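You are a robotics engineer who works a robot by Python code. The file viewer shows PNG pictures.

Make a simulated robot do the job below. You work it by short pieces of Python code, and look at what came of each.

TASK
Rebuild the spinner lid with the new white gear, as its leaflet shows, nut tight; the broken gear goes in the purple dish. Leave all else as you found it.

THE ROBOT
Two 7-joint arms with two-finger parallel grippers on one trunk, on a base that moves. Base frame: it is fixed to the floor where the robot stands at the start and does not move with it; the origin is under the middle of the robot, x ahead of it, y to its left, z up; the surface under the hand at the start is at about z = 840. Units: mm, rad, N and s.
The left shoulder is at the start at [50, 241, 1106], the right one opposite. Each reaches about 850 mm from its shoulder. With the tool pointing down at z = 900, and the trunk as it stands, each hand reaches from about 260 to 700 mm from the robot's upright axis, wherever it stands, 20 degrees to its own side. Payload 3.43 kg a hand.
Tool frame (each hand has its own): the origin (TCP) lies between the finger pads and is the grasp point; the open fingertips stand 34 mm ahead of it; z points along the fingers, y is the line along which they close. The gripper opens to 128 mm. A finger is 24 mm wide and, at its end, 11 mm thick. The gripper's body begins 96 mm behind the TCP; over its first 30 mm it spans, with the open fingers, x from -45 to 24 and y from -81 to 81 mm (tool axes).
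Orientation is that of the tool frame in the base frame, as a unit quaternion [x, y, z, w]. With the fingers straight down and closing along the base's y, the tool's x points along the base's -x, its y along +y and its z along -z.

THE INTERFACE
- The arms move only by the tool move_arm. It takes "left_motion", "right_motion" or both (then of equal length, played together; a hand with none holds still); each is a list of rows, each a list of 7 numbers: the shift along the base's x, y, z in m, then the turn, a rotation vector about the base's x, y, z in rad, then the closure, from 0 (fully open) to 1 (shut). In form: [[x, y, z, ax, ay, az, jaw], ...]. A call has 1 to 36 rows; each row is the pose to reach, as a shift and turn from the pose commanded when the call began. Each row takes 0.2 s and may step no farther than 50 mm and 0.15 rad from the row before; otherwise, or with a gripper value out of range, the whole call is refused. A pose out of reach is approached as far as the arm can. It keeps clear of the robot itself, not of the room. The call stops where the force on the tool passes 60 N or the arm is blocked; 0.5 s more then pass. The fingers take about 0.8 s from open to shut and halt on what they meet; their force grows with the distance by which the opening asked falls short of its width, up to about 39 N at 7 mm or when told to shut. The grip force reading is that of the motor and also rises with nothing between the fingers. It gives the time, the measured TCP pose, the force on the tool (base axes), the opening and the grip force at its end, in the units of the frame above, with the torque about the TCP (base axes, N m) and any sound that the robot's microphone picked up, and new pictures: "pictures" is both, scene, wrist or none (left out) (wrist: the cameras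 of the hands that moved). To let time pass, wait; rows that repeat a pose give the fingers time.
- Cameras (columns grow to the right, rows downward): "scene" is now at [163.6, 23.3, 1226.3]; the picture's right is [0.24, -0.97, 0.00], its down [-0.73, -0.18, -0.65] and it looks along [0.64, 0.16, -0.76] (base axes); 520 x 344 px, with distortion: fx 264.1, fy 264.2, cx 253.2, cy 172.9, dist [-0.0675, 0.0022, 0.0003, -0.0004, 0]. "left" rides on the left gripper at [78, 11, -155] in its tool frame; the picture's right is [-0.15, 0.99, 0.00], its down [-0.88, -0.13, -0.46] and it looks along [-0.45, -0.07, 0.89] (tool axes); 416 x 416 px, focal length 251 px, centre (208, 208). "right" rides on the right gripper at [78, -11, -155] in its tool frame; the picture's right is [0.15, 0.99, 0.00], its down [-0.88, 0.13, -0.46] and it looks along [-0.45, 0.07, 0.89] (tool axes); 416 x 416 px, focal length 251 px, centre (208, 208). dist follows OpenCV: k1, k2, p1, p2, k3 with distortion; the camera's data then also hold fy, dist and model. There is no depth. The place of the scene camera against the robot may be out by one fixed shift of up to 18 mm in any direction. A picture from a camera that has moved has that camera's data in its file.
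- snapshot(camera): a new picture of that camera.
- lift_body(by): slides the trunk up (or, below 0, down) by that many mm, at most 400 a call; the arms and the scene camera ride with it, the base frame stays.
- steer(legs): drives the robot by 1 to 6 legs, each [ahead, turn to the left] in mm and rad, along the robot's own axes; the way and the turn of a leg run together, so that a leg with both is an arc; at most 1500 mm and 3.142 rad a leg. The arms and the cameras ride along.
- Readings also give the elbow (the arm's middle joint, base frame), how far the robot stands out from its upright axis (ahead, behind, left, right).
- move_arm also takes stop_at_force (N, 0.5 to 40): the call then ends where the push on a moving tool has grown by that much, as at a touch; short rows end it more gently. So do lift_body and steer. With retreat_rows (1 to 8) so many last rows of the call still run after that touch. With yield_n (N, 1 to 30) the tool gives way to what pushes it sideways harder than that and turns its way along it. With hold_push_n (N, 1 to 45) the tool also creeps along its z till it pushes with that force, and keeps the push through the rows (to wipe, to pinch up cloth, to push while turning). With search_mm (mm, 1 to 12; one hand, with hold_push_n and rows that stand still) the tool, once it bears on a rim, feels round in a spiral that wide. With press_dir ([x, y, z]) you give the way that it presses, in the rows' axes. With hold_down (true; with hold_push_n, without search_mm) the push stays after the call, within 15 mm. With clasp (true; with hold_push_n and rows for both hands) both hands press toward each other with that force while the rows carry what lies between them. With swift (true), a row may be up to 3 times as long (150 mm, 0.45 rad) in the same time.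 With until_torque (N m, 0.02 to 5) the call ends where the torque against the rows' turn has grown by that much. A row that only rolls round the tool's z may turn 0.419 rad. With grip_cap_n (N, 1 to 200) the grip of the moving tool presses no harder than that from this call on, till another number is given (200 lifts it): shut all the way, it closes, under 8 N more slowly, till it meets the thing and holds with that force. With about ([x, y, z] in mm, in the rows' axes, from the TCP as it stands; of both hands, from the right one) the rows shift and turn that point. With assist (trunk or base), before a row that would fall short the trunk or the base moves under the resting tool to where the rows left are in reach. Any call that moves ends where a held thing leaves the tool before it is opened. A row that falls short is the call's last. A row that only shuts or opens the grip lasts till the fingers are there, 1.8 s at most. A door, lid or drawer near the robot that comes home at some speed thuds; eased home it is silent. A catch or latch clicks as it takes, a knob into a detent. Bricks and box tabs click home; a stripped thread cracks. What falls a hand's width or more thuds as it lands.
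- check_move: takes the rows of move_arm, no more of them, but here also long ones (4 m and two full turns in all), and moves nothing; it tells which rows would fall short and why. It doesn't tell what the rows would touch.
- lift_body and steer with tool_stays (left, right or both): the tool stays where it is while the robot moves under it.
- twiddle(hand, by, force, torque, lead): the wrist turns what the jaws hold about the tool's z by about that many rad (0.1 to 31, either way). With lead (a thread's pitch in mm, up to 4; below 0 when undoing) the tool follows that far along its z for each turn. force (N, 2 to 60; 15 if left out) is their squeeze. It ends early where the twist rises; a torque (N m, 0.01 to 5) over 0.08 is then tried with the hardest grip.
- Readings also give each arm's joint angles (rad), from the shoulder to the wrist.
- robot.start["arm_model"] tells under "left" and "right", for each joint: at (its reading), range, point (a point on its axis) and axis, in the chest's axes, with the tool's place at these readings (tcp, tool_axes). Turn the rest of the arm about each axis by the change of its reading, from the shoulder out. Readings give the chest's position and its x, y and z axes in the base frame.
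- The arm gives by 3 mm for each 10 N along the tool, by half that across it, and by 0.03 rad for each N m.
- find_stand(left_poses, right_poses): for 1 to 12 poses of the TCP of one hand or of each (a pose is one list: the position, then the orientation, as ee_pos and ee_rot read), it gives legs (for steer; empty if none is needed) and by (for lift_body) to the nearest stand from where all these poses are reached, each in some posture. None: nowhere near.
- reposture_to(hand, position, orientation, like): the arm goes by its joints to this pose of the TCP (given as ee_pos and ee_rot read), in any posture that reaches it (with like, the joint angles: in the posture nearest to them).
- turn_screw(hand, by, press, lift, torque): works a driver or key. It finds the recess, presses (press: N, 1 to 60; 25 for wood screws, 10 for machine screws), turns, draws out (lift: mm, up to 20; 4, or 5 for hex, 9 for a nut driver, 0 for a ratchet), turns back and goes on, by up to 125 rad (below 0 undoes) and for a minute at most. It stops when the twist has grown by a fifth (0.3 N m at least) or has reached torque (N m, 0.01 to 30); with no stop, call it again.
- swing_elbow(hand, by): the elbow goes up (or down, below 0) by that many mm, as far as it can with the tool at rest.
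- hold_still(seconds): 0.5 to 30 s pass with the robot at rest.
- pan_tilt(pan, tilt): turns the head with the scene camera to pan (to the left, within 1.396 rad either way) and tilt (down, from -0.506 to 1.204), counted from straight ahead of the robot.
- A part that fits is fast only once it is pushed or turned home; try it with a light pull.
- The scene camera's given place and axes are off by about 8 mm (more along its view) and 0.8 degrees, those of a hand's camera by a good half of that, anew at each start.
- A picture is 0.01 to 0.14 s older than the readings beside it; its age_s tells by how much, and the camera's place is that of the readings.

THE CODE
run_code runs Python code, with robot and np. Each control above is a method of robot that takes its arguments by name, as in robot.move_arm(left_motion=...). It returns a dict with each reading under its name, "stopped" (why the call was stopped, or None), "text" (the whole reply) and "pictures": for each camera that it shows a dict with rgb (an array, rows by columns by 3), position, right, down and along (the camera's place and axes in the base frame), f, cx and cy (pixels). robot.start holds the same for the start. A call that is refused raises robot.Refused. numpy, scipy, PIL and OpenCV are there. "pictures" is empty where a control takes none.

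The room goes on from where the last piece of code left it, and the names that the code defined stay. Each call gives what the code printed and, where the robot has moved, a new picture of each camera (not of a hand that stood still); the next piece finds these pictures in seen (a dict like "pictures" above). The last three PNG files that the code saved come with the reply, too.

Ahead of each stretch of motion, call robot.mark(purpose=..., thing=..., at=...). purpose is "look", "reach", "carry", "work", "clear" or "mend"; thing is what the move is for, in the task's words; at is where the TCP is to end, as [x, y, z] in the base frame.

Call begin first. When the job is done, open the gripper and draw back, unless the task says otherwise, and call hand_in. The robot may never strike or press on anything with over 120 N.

Request:
begin()

```text
The code runs in /workdir/runs/start0.
time_s: 0.0
left_ee_pos: [448.2, 297.3, 1099.6]
left_ee_rot: [0.0, 1.0, -0.001, 0.0]
left_wrist_force: [0.1, 1.0, 0.0]
left_moment: [0.02, 0.0, -0.02]
left_gripper_width: 127.9
left_grip_force: 0.1
left_joint angles: [-0.555, 2.393, 0.82, 1.557, 2.243, -1.642, 0.557]
left_elbow: [186.1, 439.3, 1302.9]
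right_ee_pos: [425.8, -114.5, 1019.1]
right_ee_rot: [0.0, 1.0, 0.001, 0.0]
right_wrist_force: [-0.4, 0.4, 0.3]
right_moment: [0.02, -0.02, 0.0]
right_gripper_width: 128.0
right_grip_force: 0.1
right_joint angles: [1.646, 0.497, -1.182, 1.744, -1.421, 1.976, -1.854]
right_elbow: [333.3, -374.0, 1135.3]
trunk travel left (down, up): [-277.0, 124.0]
robot x, y, heading: [-5.3, -1.5, -0.005]
stands out: [495.0, 280.0, 516.0, 440.0]
chest position: [0.5, 0.1, 1105.8]
chest axes: [[1.0, 0.0, 0.0], [0.0, 1.0, 0.0], [0.0, 0.0, 1.0]]
head pan, tilt: [0.244, 0.857]
at 0 s; pictures: scene, right, left
```

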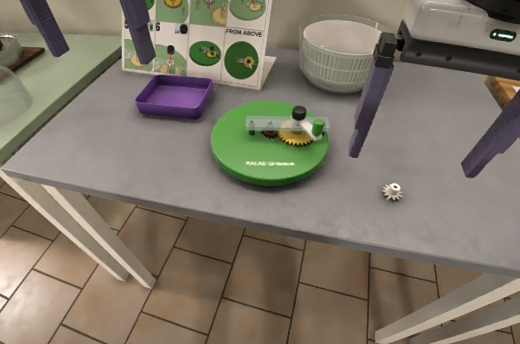

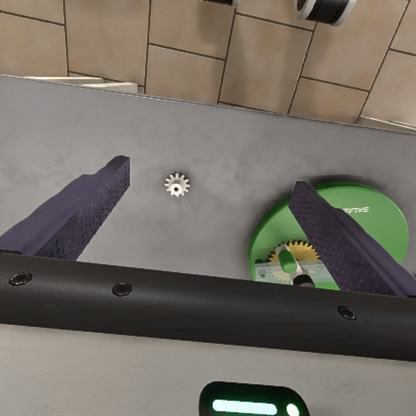

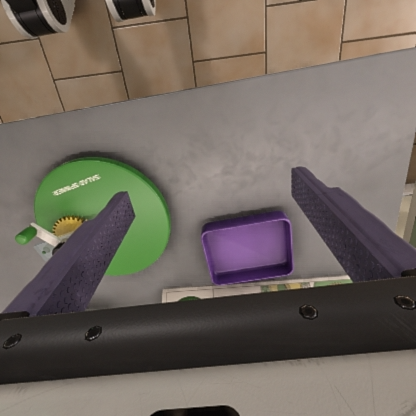

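```python
from PIL import Image
import cv2
print(robot.start.keys())
for k,v in robot.start['pictures'].items():
    print(k,{a:b for a,b in v.items() if a!='rgb'})
def save(p,name,box=None,s=3):
    im=Image.fromarray(np.asarray(p['rgb']).astype(np.uint8))
    if box: im=im.crop(box)
    im=im.resize((int(im.width*s),int(im.height*s)),Image.LANCZOS); im.save(name)
P=robot.start['pictures']
save(P['scene'],'a.png',(100,0,420,220),4)
print(robot.start['arm_model'])
```

```text
dict_keys(['stopped', 'text', 'time_s', 'left_ee_pos', 'left_ee_rot', 'left_wrist_force', 'left_moment', 'left_gripper_width', 'left_grip_force', 'left_joint angles', 'left_elbow', 'right_ee_pos', 'right_ee_rot', 'right_wrist_force', 'right_moment', 'right_gripper_width', 'right_grip_force', 'right_joint angles', 'right_elbow', 'trunk travel left (down, up)', 'robot x, y, heading', 'stands out', 'chest position', 'chest axes', 'head pan, tilt', 'pictures', 'arm_model'])
scene {'position': array([ 163.6,   23.3, 1226.3]), 'right': array([ 0.2419, -0.9703,  0.    ]), 'down': array([-0.7336, -0.1829, -0.6545]), 'along': array([ 0.635 ,  0.1583, -0.7561]), 'f': 264.1, 'cx': 253.2, 'cy': 172.9, 'fy': 264.2, 'dist': array([-0.0675,  0.0022,  0.0003, -0.0004,  0.    ]), 'model': 'radial', 'age_s': 0.101}
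right {'position': array([ 348.3, -126.6, 1176.3]), 'right': array([-0.1486,  0.9889,  0.0024]), 'down': array([0.8808, 0.1313, 0.4549]), 'along': array([ 0.4496,  0.0698, -0.8905]), 'f': 251.3, 'cx': 208.0, 'cy': 208.0, 'age_s': 0.093}
left {'position': array([ 370.1,  310.3, 1253.3]), 'right': array([0.1456, 0.9893, 0.0015]), 'down': array([ 0.8804, -0.1303,  0.456 ]), 'along': array([ 0.4513, -0.0651, -0.89  ]), 'f': 251.3, 'cx': 208.0, 'cy': 208.0, 'age_s': 0.108}
{'left': {'at': [-0.55449, 2.39267, 0.81961, 1.55683, 2.24327, -1.64288, 0.55589], 'range': [[-1.15192, 2.96706], [-0.40143, 2.56563], [-2.56563, 2.56563], [0.03491, 2.51327], [-2.86234, 2.86234], [-2.00713, 2.00713], [-3.00197, 3.00197]], 'point': [[50.0, 176.8, 0.0], [50.0, 241.2, 0.0], [85.9, 304.5, 57.9], [186.4, 441.5, 194.3], [275.2, 404.8, 213.7], [448.1, 297.6, 228.5], [448.2, 297.6, 173.5]], 'axis': [[0.0, -1.0, 0.0], [0.8501, 0.0, -0.5265], [-0.3856, -0.6809, -0.6226], [0.3767, 0.4999, -0.7799], [-0.8476, 0.5257, -0.0724], [-0.527, -0.8499, -0.0005], [-0.0006, -0.0002, 1.0]], 'slides': [False, False, False, False, False, False, False], 'tcp': [448.3, 297.6, -7.5], 'tool_axes': [[-1.0, -0.0008, -0.0006], [-0.0008, 1.0, 0.0002], [0.0006, 0.0002, -1.0]]}, 'right': {'at': [1.64602, 0.49812, -1.18141, 1.74306, -1.42105, 1.97571, -1.85284], 'range': [[-1.15192, 2.96706], [-0.40143, 2.56563], [-2.56563, 2.56563], [0.03491, 2.51327], [-2.86234, 2.86234], [-2.00713, 2.00713], [-3.00197, 3.00197]], 'point': [[50.0, -176.7, 0.0], [50.0, -241.1, 0.0], [131.5, -285.6, 6.1], [329.8, -373.0, 28.7], [373.1, -294.9, 69.3], [425.3, -114.9, 149.7], [425.2, -114.8, 94.7]], 'axis': [[0.0, -1.0, 0.0], [0.0751, 0.0, -0.9972], [0.876, -0.4778, 0.066], [-0.2504, -0.3335, 0.9089], [0.2561, 0.8825, 0.3944], [-0.9606, 0.278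, 0.0015], [-0.0013, 0.0009, -1.0]], 'slides': [False, False, False, False, False, False, False], 'tcp': [425.0, -114.7, -86.3], 'tool_axes': [[-1.0, -0.0003, 0.0013], [-0.0003, 1.0, 0.0009], [-0.0013, 0.0009, -1.0]]}}
at 0 s; pictures: a.png
```

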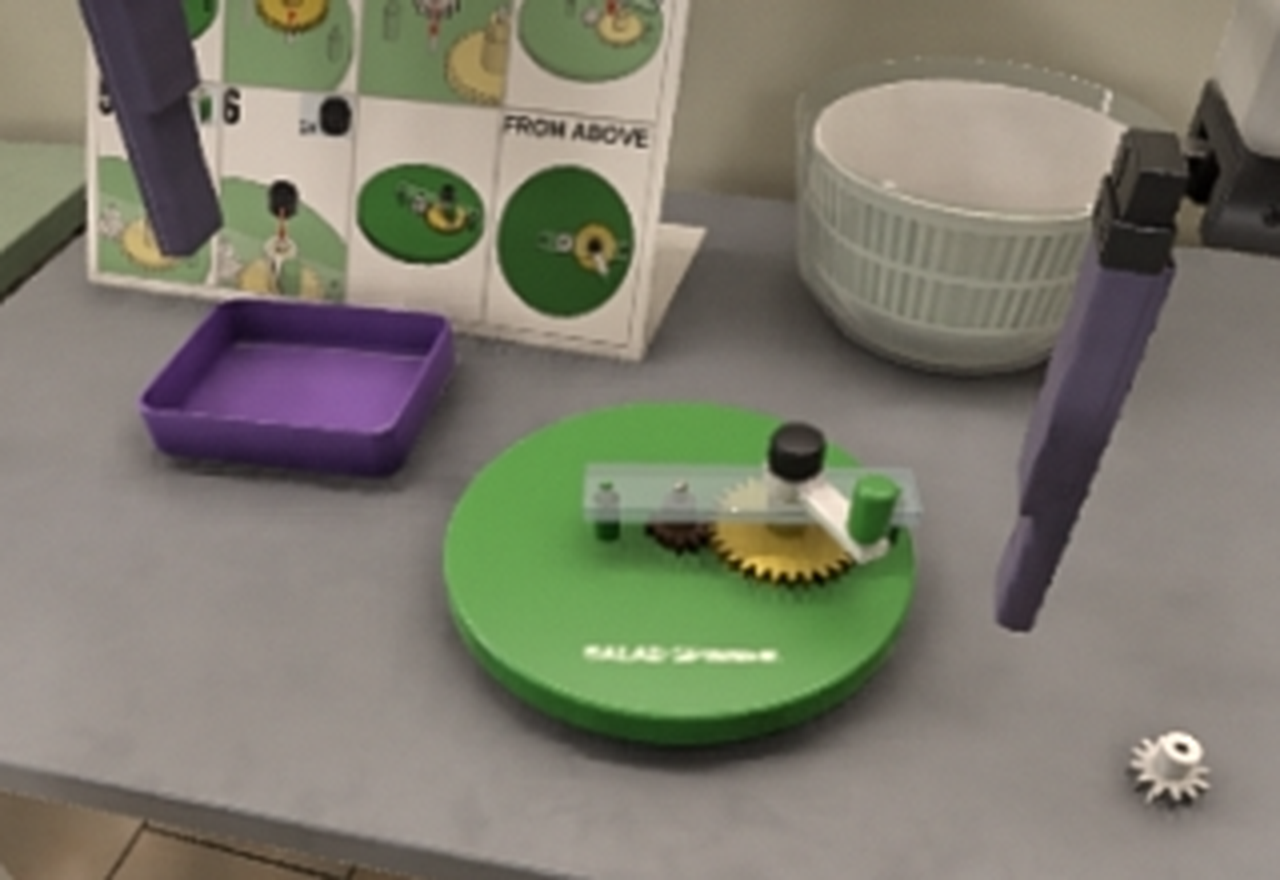

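```python
def ray(p,u,v):
    x=(u-p['cx'])/p['f']; y=(v-p['cy'])/p.get('fy',p['f'])
    if 'dist' in p and p['dist'] is not None:
        K=np.array([[p['f'],0,p['cx']],[0,p.get('fy',p['f']),p['cy']],[0,0,1]])
        x,y=cv2.undistortPoints(np.array([[[u,v]]],float),K,np.array(p['dist'],float))[0,0]
    d=np.array(p['along'])+x*np.array(p['right'])+y*np.array(p['down'])
    return np.array(p['position'],float),d/np.linalg.norm(d)
def onz(p,u,v,z):
    o,d=ray(p,u,v); return o+d*(z-o[2])/d[2]
def proj(p,X):
    X=np.atleast_2d(np.array(X,float))-np.array(p['position'])
    x=X@np.array(p['right']);y=X@np.array(p['down']);z=X@np.array(p['along'])
    x=x/z;y=y/z
    if 'dist' in p and p['dist'] is not None:
        k1,k2,p1,p2,k3=p['dist'];r2=x*x+y*y;rad=1+k1*r2+k2*r2*r2
        x,y=x*rad+2*p1*x*y+p2*(r2+2*x*x),y*rad+p1*(r2+2*y*y)+2*p2*x*y
    return np.stack([p['cx']+p['f']*x,p['cy']+p.get('fy',p['f'])*y],1)
def tri(obs):
    A=np.zeros((3,3));b=np.zeros(3)
    for p,u,v in obs:
        o,d=ray(p,u,v);M=np.eye(3)-np.outer(d,d);A+=M;b+=M@o
    X=np.linalg.solve(A,b)
    return X,[np.round(proj(p,X)[0]-[u,v],1) for p,u,v in obs]
S0,R0,L0=P['scene'],P['right'],P['left']
print(onz(S0,122,70,840),onz(S0,260,89,840),onz(S0,392,192,845),onz(R0,177,184,845))
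print(tri([(S0,395.3,187,),(R0,176.5,187.5)]))
robot.mark(purpose="look",thing="leaflet",at=[448,297,1100])
r=robot.pan_tilt(pan=0.42,tilt=0.50)
S1=r['pictures']['scene']
save(S1,'a.png',None,2)
```

```text
[793.71300516 592.28128286 840.        ] [782.50074757 158.67710073 840.        ] [ 500.51877494 -154.77704899  845.        ] [ 484.40714719 -149.55411821  845.        ]
(array([ 475.05536477, -144.7154857 ,  884.80895963]), [array([1.4, 1.4]), array([1.7, 1.9])])
at 1 s; pictures: scene, a.png
```

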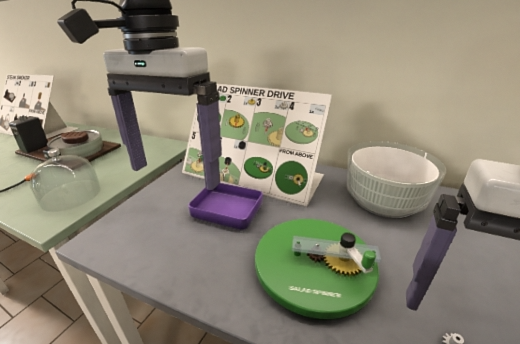

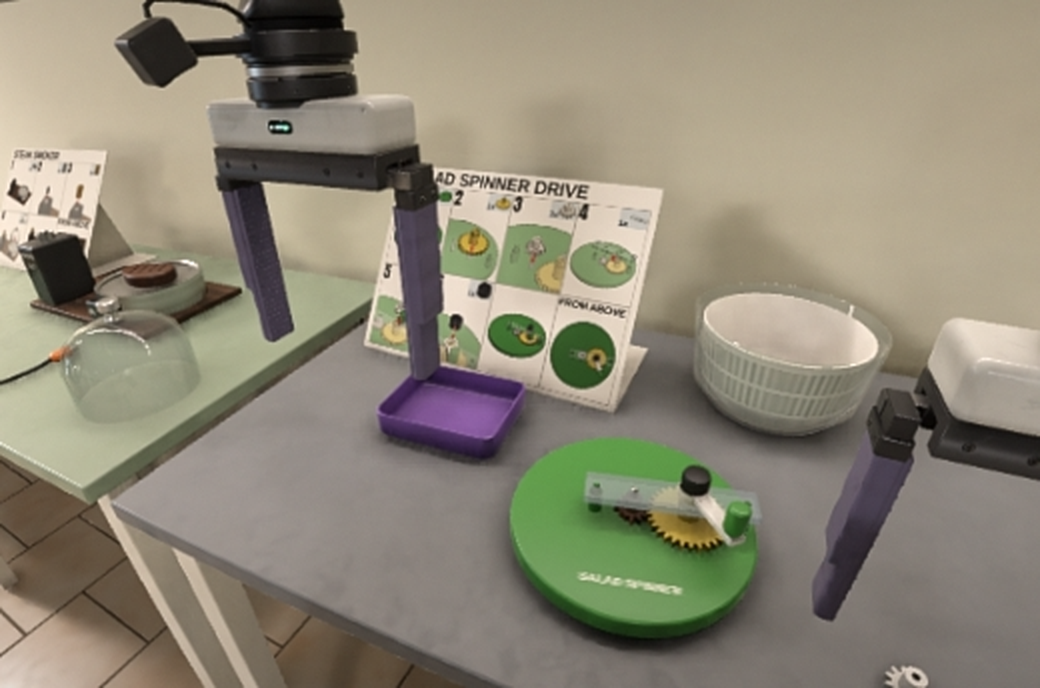

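```python
save(S1,'a.png',(175,75,345,215),7)
save(R0,'b.png',(230,160,416,300),6)
save(L0,'c.png',(0,140,200,300),6)
```

```text
at 1 s; pictures: a.png, b.png, c.png
```

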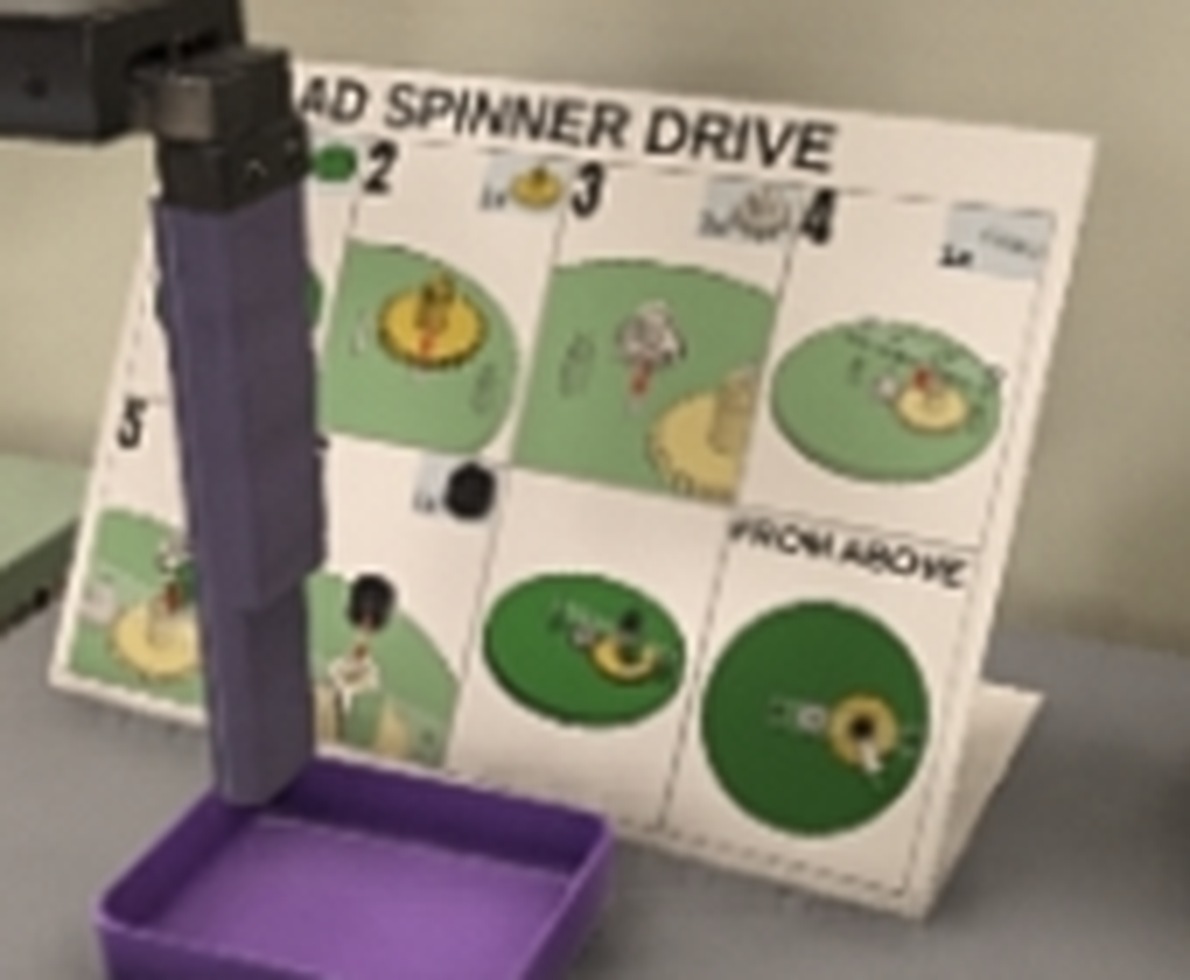

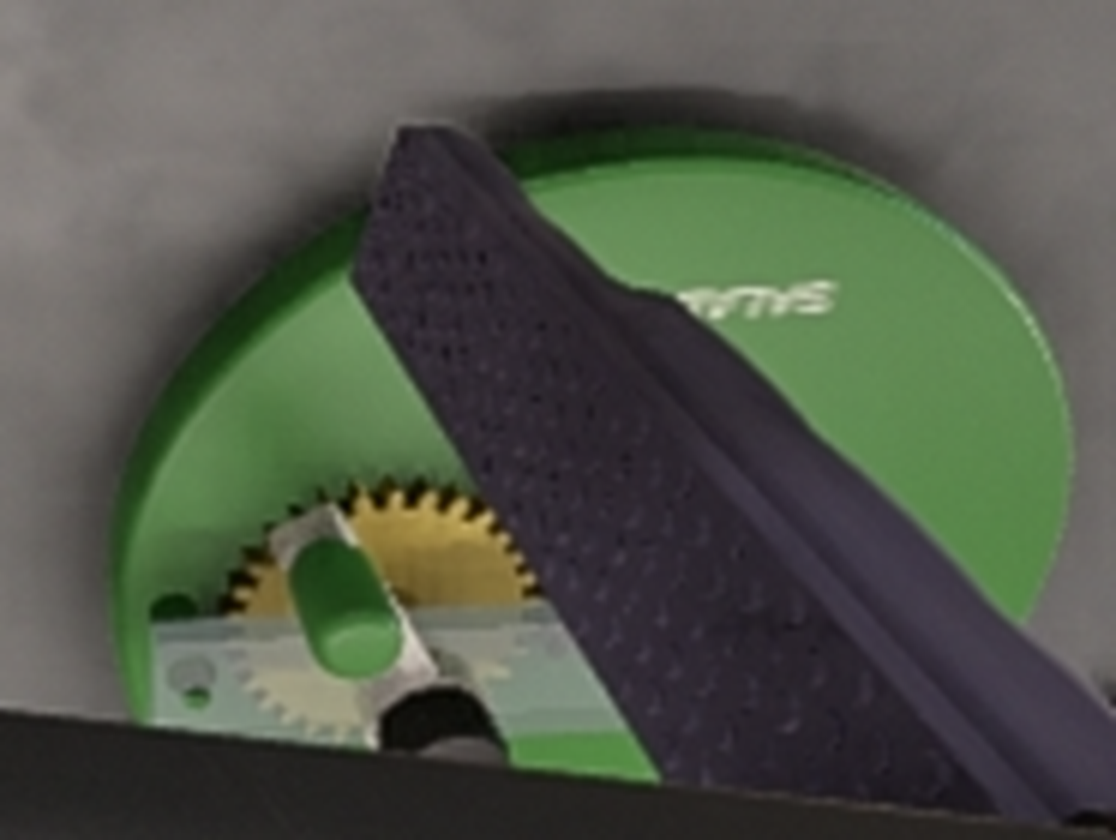

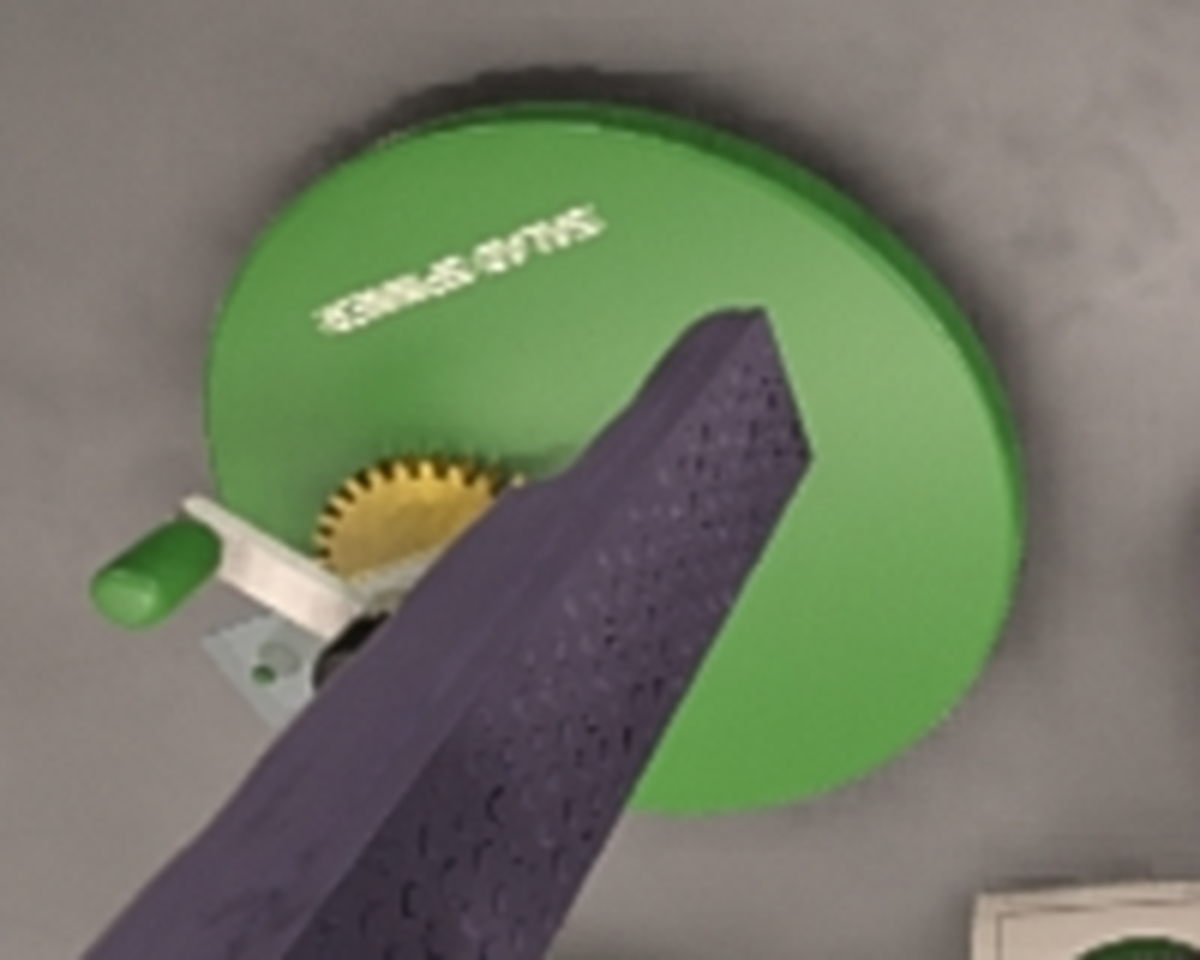

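```python
def sp(u,v): return (S0,100+u/4-0.5,v/4-0.5)
def rp(u,v): return (R0,230+u/6-0.5,160+v/6-0.5)
def lp(u,v): return (L0,u/6-0.5,140+v/6-0.5)
print('knob top',tri([sp(877,487),rp(358,642),lp(124,597)]))
print('knob top LR',tri([rp(358,642),lp(124,597)]))
print('right pin',tri([rp(196,697),lp(264,674)]))
print('S of text',tri([sp(590,654),rp(822,297),lp(585,220)]))
for z in (840,860,870):
    print(z,[np.round(onz(*sp(u,v),z)) for u,v in [(445,550),(915,550),(680,402),(680,715)]])
print('nut',[np.round(onz(*sp(797,438),z)) for z in (920,930,940)])
print('dish',[np.round(onz(L0,u,v,870)) for u,v in [(202,227),(290,217),(293,275),(212,283)]])
print('leaflet corner',tri([sp(641,357),lp(975,893)]))
print('edge',[np.round(onz(S0,u,v,840)) for u,v in [(2,168),(300,234),(519,268)]])
print('edge',[np.round(onz(R0,u,v,840)) for u,v in [(0,75),(415,133)]],[np.round(onz(L0,u,v,840)) for u,v in [(0,124),(415,47)]])
```

```text
knob top (array([537.5847865 ,   2.02745278, 940.95915835]), [array([-0.8,  2.8]), array([0.4, 4.9]), array([-1.2, -0.6])])
knob top LR (array([537.22385597,   1.9233948 , 937.36144407]), [array([-0.5,  2.6]), array([ 0.2, -2.1])])
right pin (array([590.30987936, -10.46307203, 897.13377272]), [array([-0.4,  2.1]), array([ 0.2, -1.7])])
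S of text (array([478.00685822, 114.25807024, 871.45871173]), [array([-0.5,  1.7]), array([-0.3,  4.2]), array([-1. , -1.7])])
840 [array([567., 220., 840.]), array([630., -31., 840.]), array([738., 123., 840.]), array([482.,  71., 840.])]
860 [array([546., 210., 860.]), array([606., -29., 860.]), array([708., 118., 860.]), array([466.,  68., 860.])]
870 [array([535., 205., 870.]), array([594., -27., 870.]), array([693., 116., 870.]), array([458.,  67., 870.])]
nut [array([603.,  41., 920.]), array([588.,  40., 930.]), array([574.,  40., 940.])]
dish [array([601., 266., 870.]), array([603., 421., 870.]), array([737., 427., 870.]), array([734., 265., 870.])]
leaflet corner (array([750.1882021 , 154.42291758, 857.07929789]), [array([-0.8,  1.2]), array([-0.8,  1.6])])
edge [array([373., 622., 840.]), array([379.,  -1., 840.]), array([ 397., -353.,  840.])]
edge [array([ 380., -369.,  840.]), array([369., 151., 840.])] [array([385., -22., 840.]), array([373., 602., 840.])]
at 1 s; pictures: none, as the robot has not moved
```

```python
from scipy.spatial.transform import Rotation as Rot
RD=Rot.from_quat([0,1,0,0])
def down(yaw): return Rot.from_rotvec([0,0,yaw])*RD
def pose(p,R): return list(map(float,p))+list(map(float,R.as_quat()))
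r=robot.find_stand(left_poses=[pose([670,345,900],down(0)),pose([565,90,900],down(-1.2))],right_poses=[pose([580,40,960],down(0)),pose([580,40,1030],down(1.8)),pose([565,90,900],down(0.3)),pose([484,-150,880],down(0))])
print(r if not isinstance(r,dict) else r.get('text'))
AM=robot.start['arm_model']
def fk(hand,q):
    m=AM[hand];R=np.eye(3);t=np.zeros(3);pts=[]
    for i in range(7):
        a=np.array(m['axis'][i]);a=a/np.linalg.norm(a);p=np.array(m['point'][i])
        pts.append(R@p+t)
        Ri=Rot.from_rotvec(a*(q[i]-m['at'][i])).as_matrix()
        t=R@(p-Ri@p)+t;R=R@Ri
    return R@np.array(m['tcp'])+t,R@np.array(m['tool_axes']).T,np.array(pts)
for e in (0.035,0.3,0.6,1.0,1.5,2.0,2.5):
    q=list(AM['right']['at']);q[3]=e;pts=fk('right',q)[2];print(e,np.linalg.norm(pts[5]-pts[1]))
save(S0,'a.png',None,2);save(R0,'b.png',None,2);save(L0,'c.png',None,2)
```

```text
legs: [[0.0, 0.464], [167.7, 0.0], [0.0, -0.464]]
by: 0.0
0.035 610.5826427521704
0.3 609.1072698490967
0.6 594.5631699036102
1.0 554.5065743428511
1.5 473.63395320807604
2.0 363.33644066528325
2.5 230.50466216815204
at 1 s; pictures: scene, a.png, b.png, c.png
```

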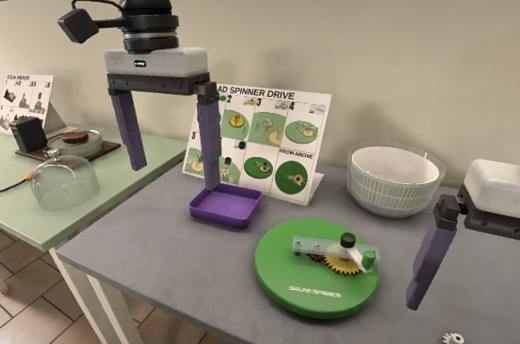

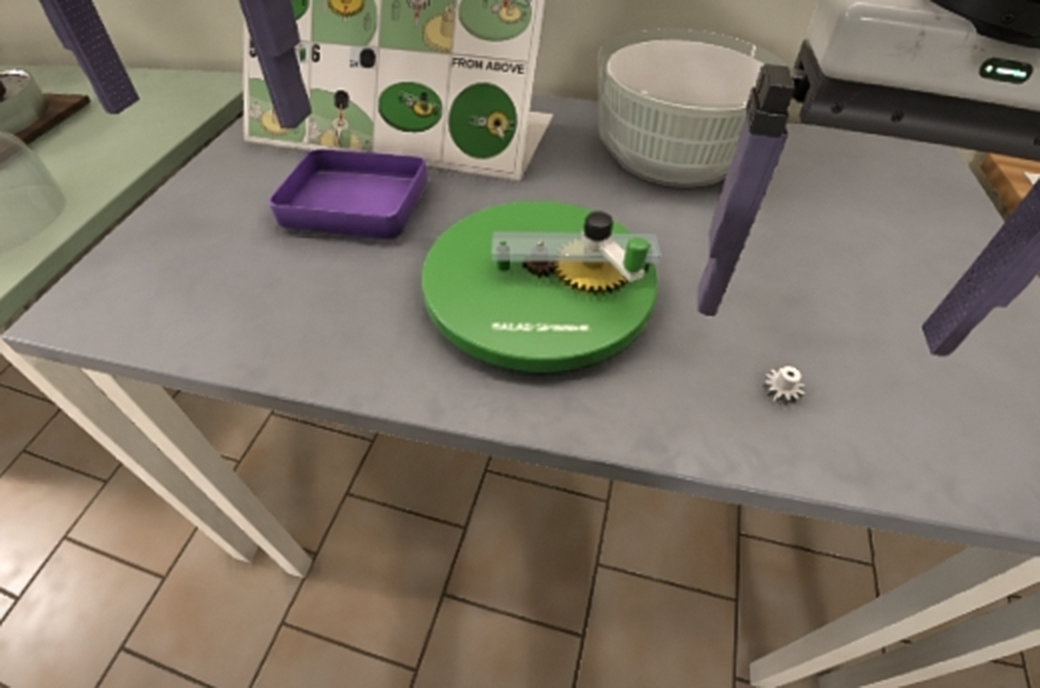

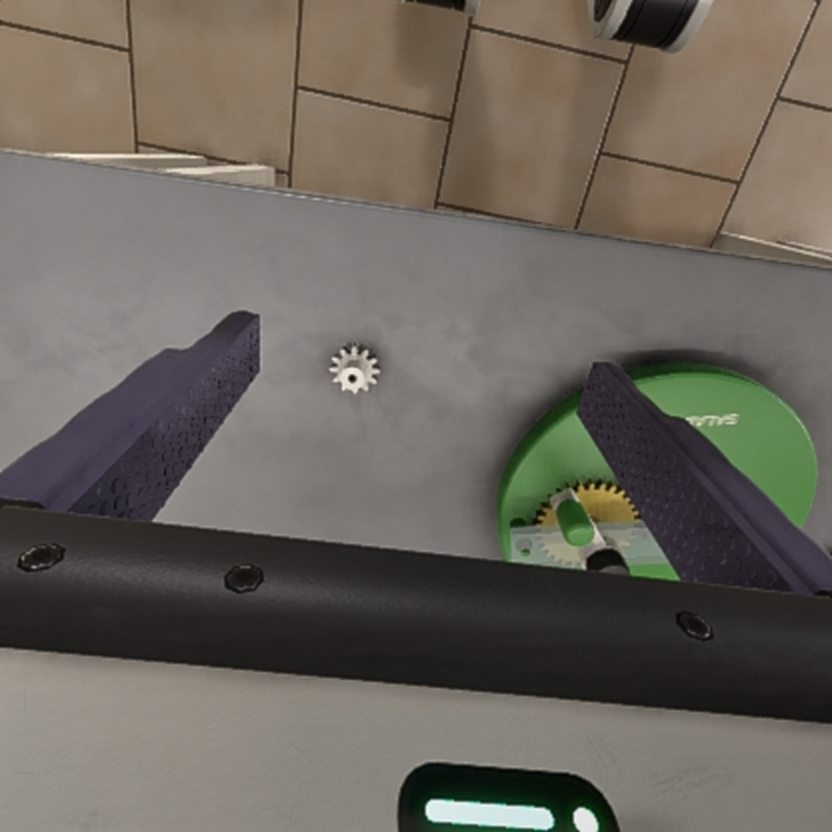

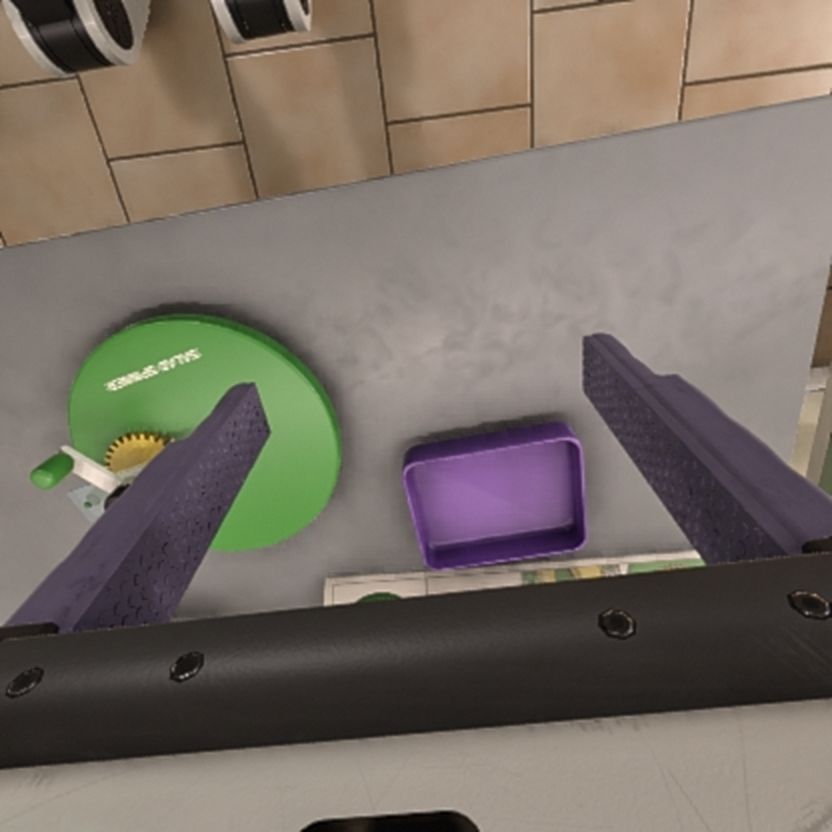

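```python
robot.mark(purpose="reach",thing="spinner lid",at=[561,-115,1019])
r=robot.steer(legs=[[135,0]])
print(r['text'])
last=r
S2=r['pictures']['scene']
a=robot.snapshot(camera='left');print(a.keys())
L1=a['pictures']['left'];R1=robot.snapshot(camera='right')['pictures']['right']
save(S2,'a.png',None,2.5);save(R1,'b.png',None,2.5);save(L1,'c.png',None,2.5)
```

```text
time_s: 2.8
left_ee_pos: [580.9, 298.0, 1098.4]
left_ee_rot: [-0.001, 1.0, -0.001, 0.0]
left_wrist_force: [0.1, -0.3, 0.2]
left_moment: [-0.01, 0.02, -0.02]
left_gripper_width: 127.9
left_grip_force: 0.1
left_joint angles: [-0.555, 2.393, 0.82, 1.557, 2.243, -1.642, 0.557]
left_elbow: [319.0, 442.5, 1301.0]
right_ee_pos: [557.0, -114.2, 1019.3]
right_ee_rot: [-0.001, 1.0, 0.0, 0.0]
right_wrist_force: [0.4, -0.6, -0.5]
right_moment: [-0.01, -0.04, 0.0]
right_gripper_width: 128.0
right_grip_force: 0.0
right_joint angles: [1.646, 0.497, -1.182, 1.744, -1.421, 1.976, -1.854]
right_elbow: [459.9, -371.7, 1136.4]
trunk travel left (down, up): [-277.0, 124.0]
robot x, y, heading: [132.4, 1.6, 0.002]
stands out: [496.0, 280.0, 516.0, 440.0]
chest position: [133.2, 0.7, 1105.7]
chest axes: [[1.0, 0.0017, -0.0005], [-0.0017, 1.0, 0.0], [0.0005, 0.0, 1.0]]
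head pan, tilt: [0.419, 0.501]
dict_keys(['stopped', 'text', 'taken', 'pictures'])
at 3 s; pictures: scene, right, left, a.png, b.png, c.png
```

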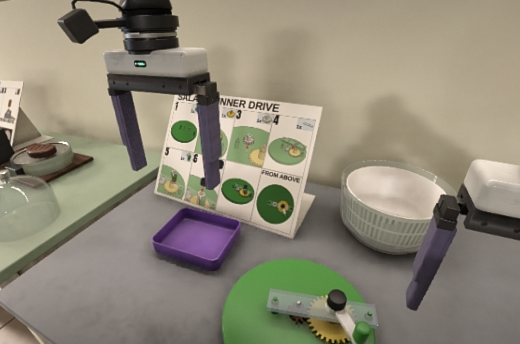

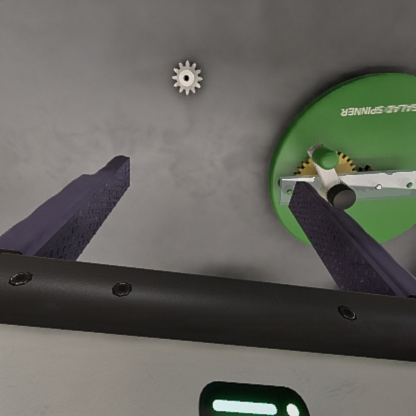

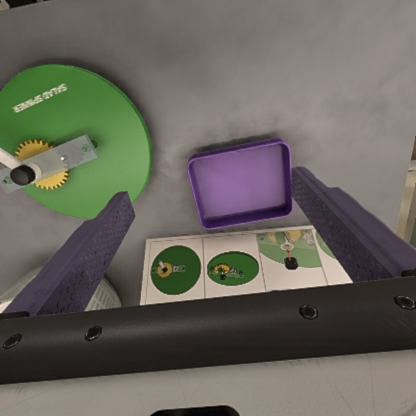

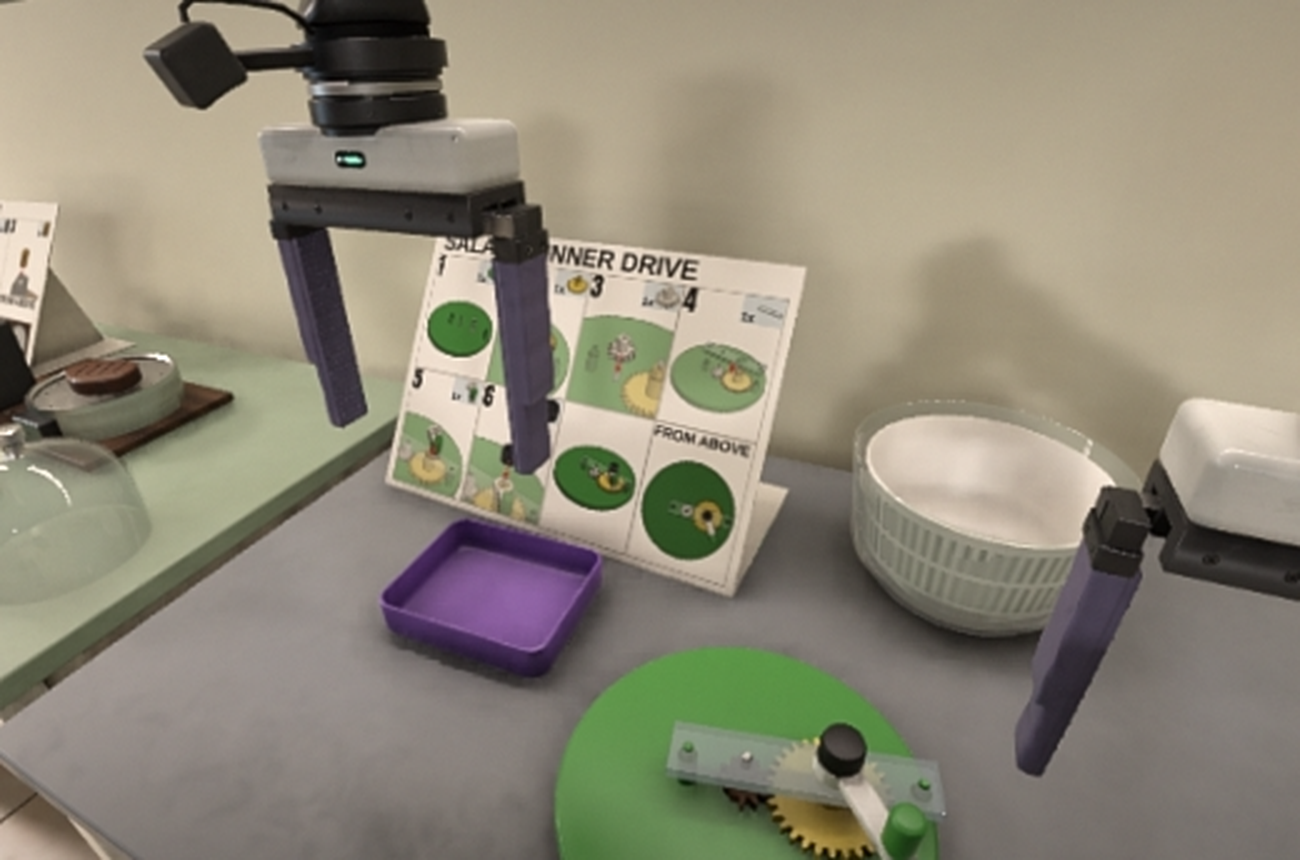

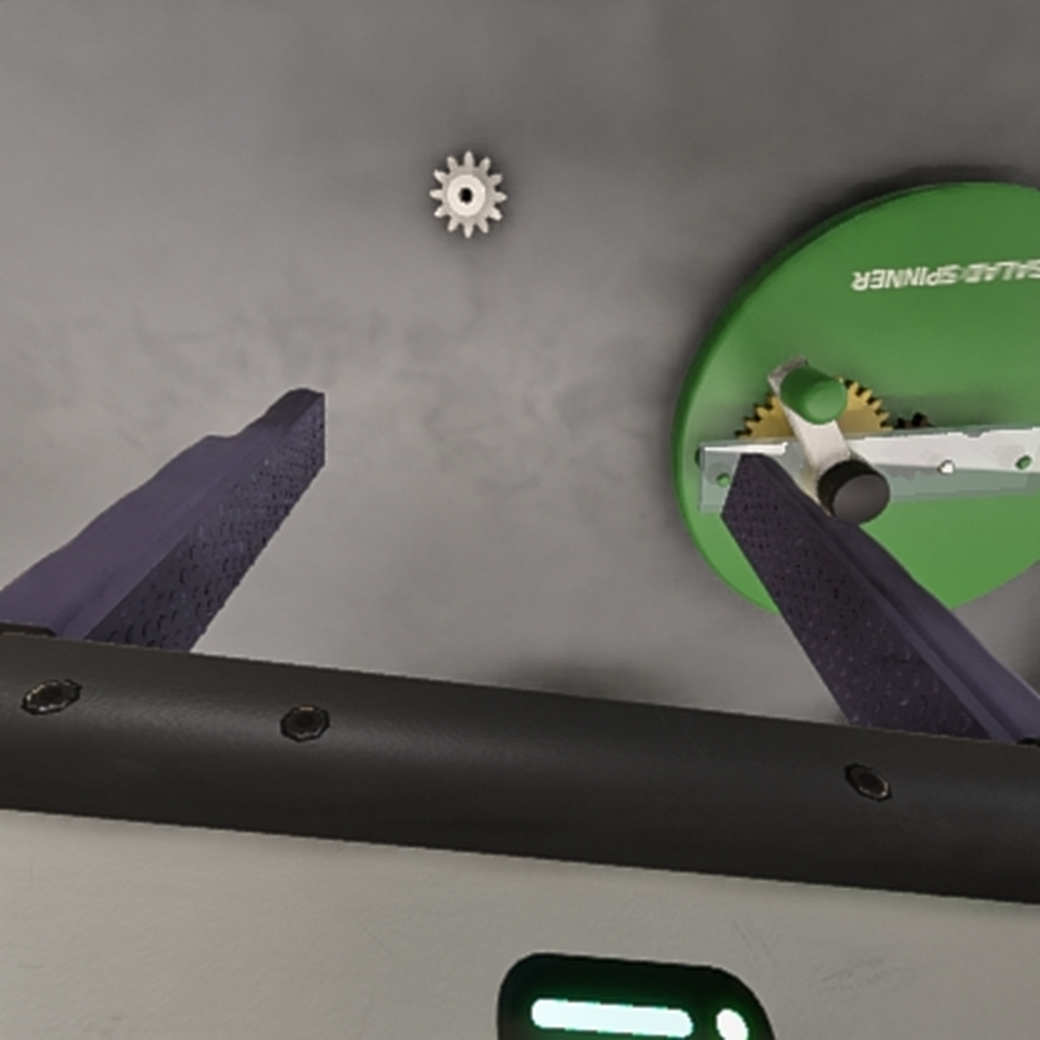

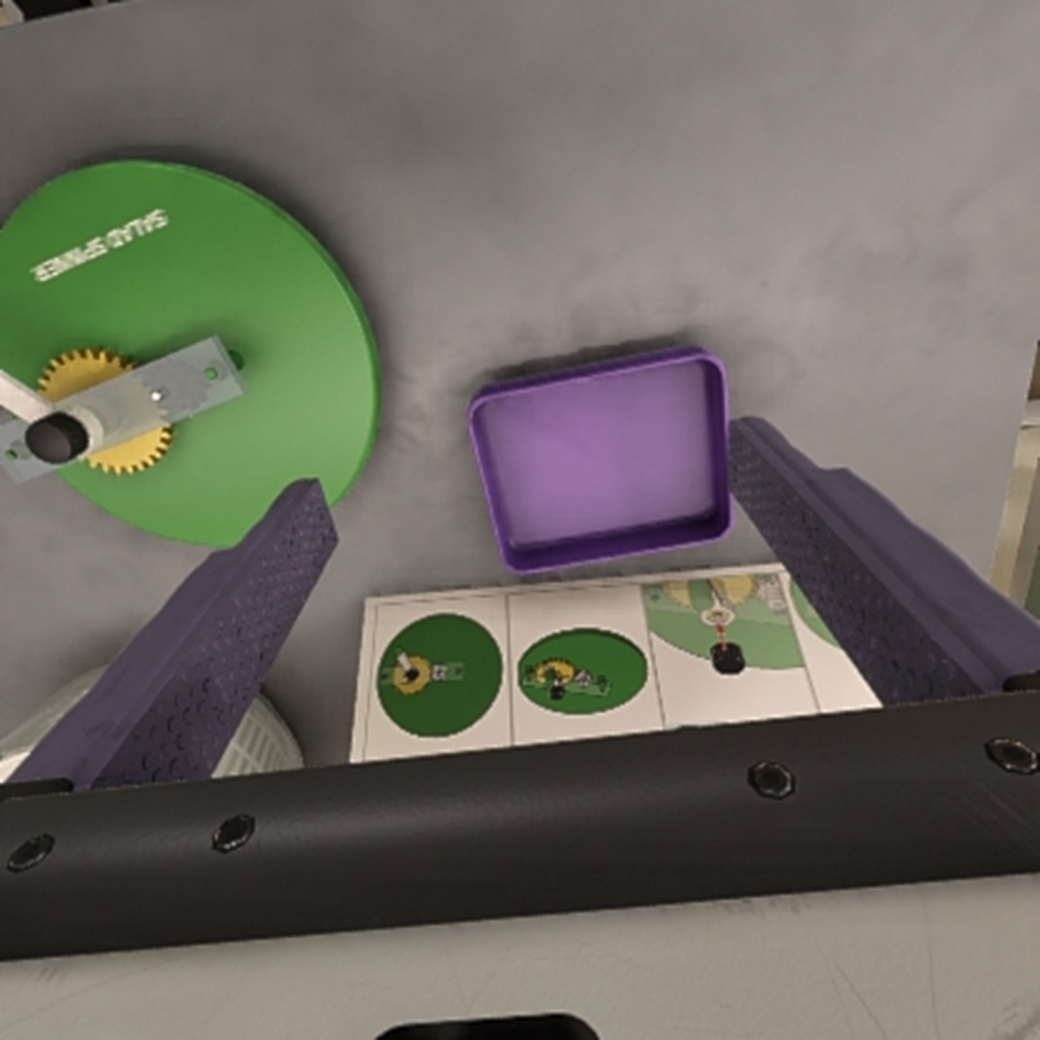

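```python
def snap(cam,n=4):
    ps=[robot.snapshot(camera=cam)['pictures'][cam] for i in range(n)]
    p=dict(ps[-1]);p['rgb']=np.mean([np.asarray(q['rgb'],float) for q in ps],0)
    return p
S2=snap('scene',5);L1=snap('left',4)
save(S2,'a.png',(150,90,330,240),7)
Image.open('a.png').save('a.png')
save(L1,'b.png',(140,220,340,305),7);Image.open('b.png').rotate(180).save('b.png')
save(L1,'c.png',(0,120,110,210),10)
```

```text
at 3 s; pictures: a.png, b.png, c.png
```

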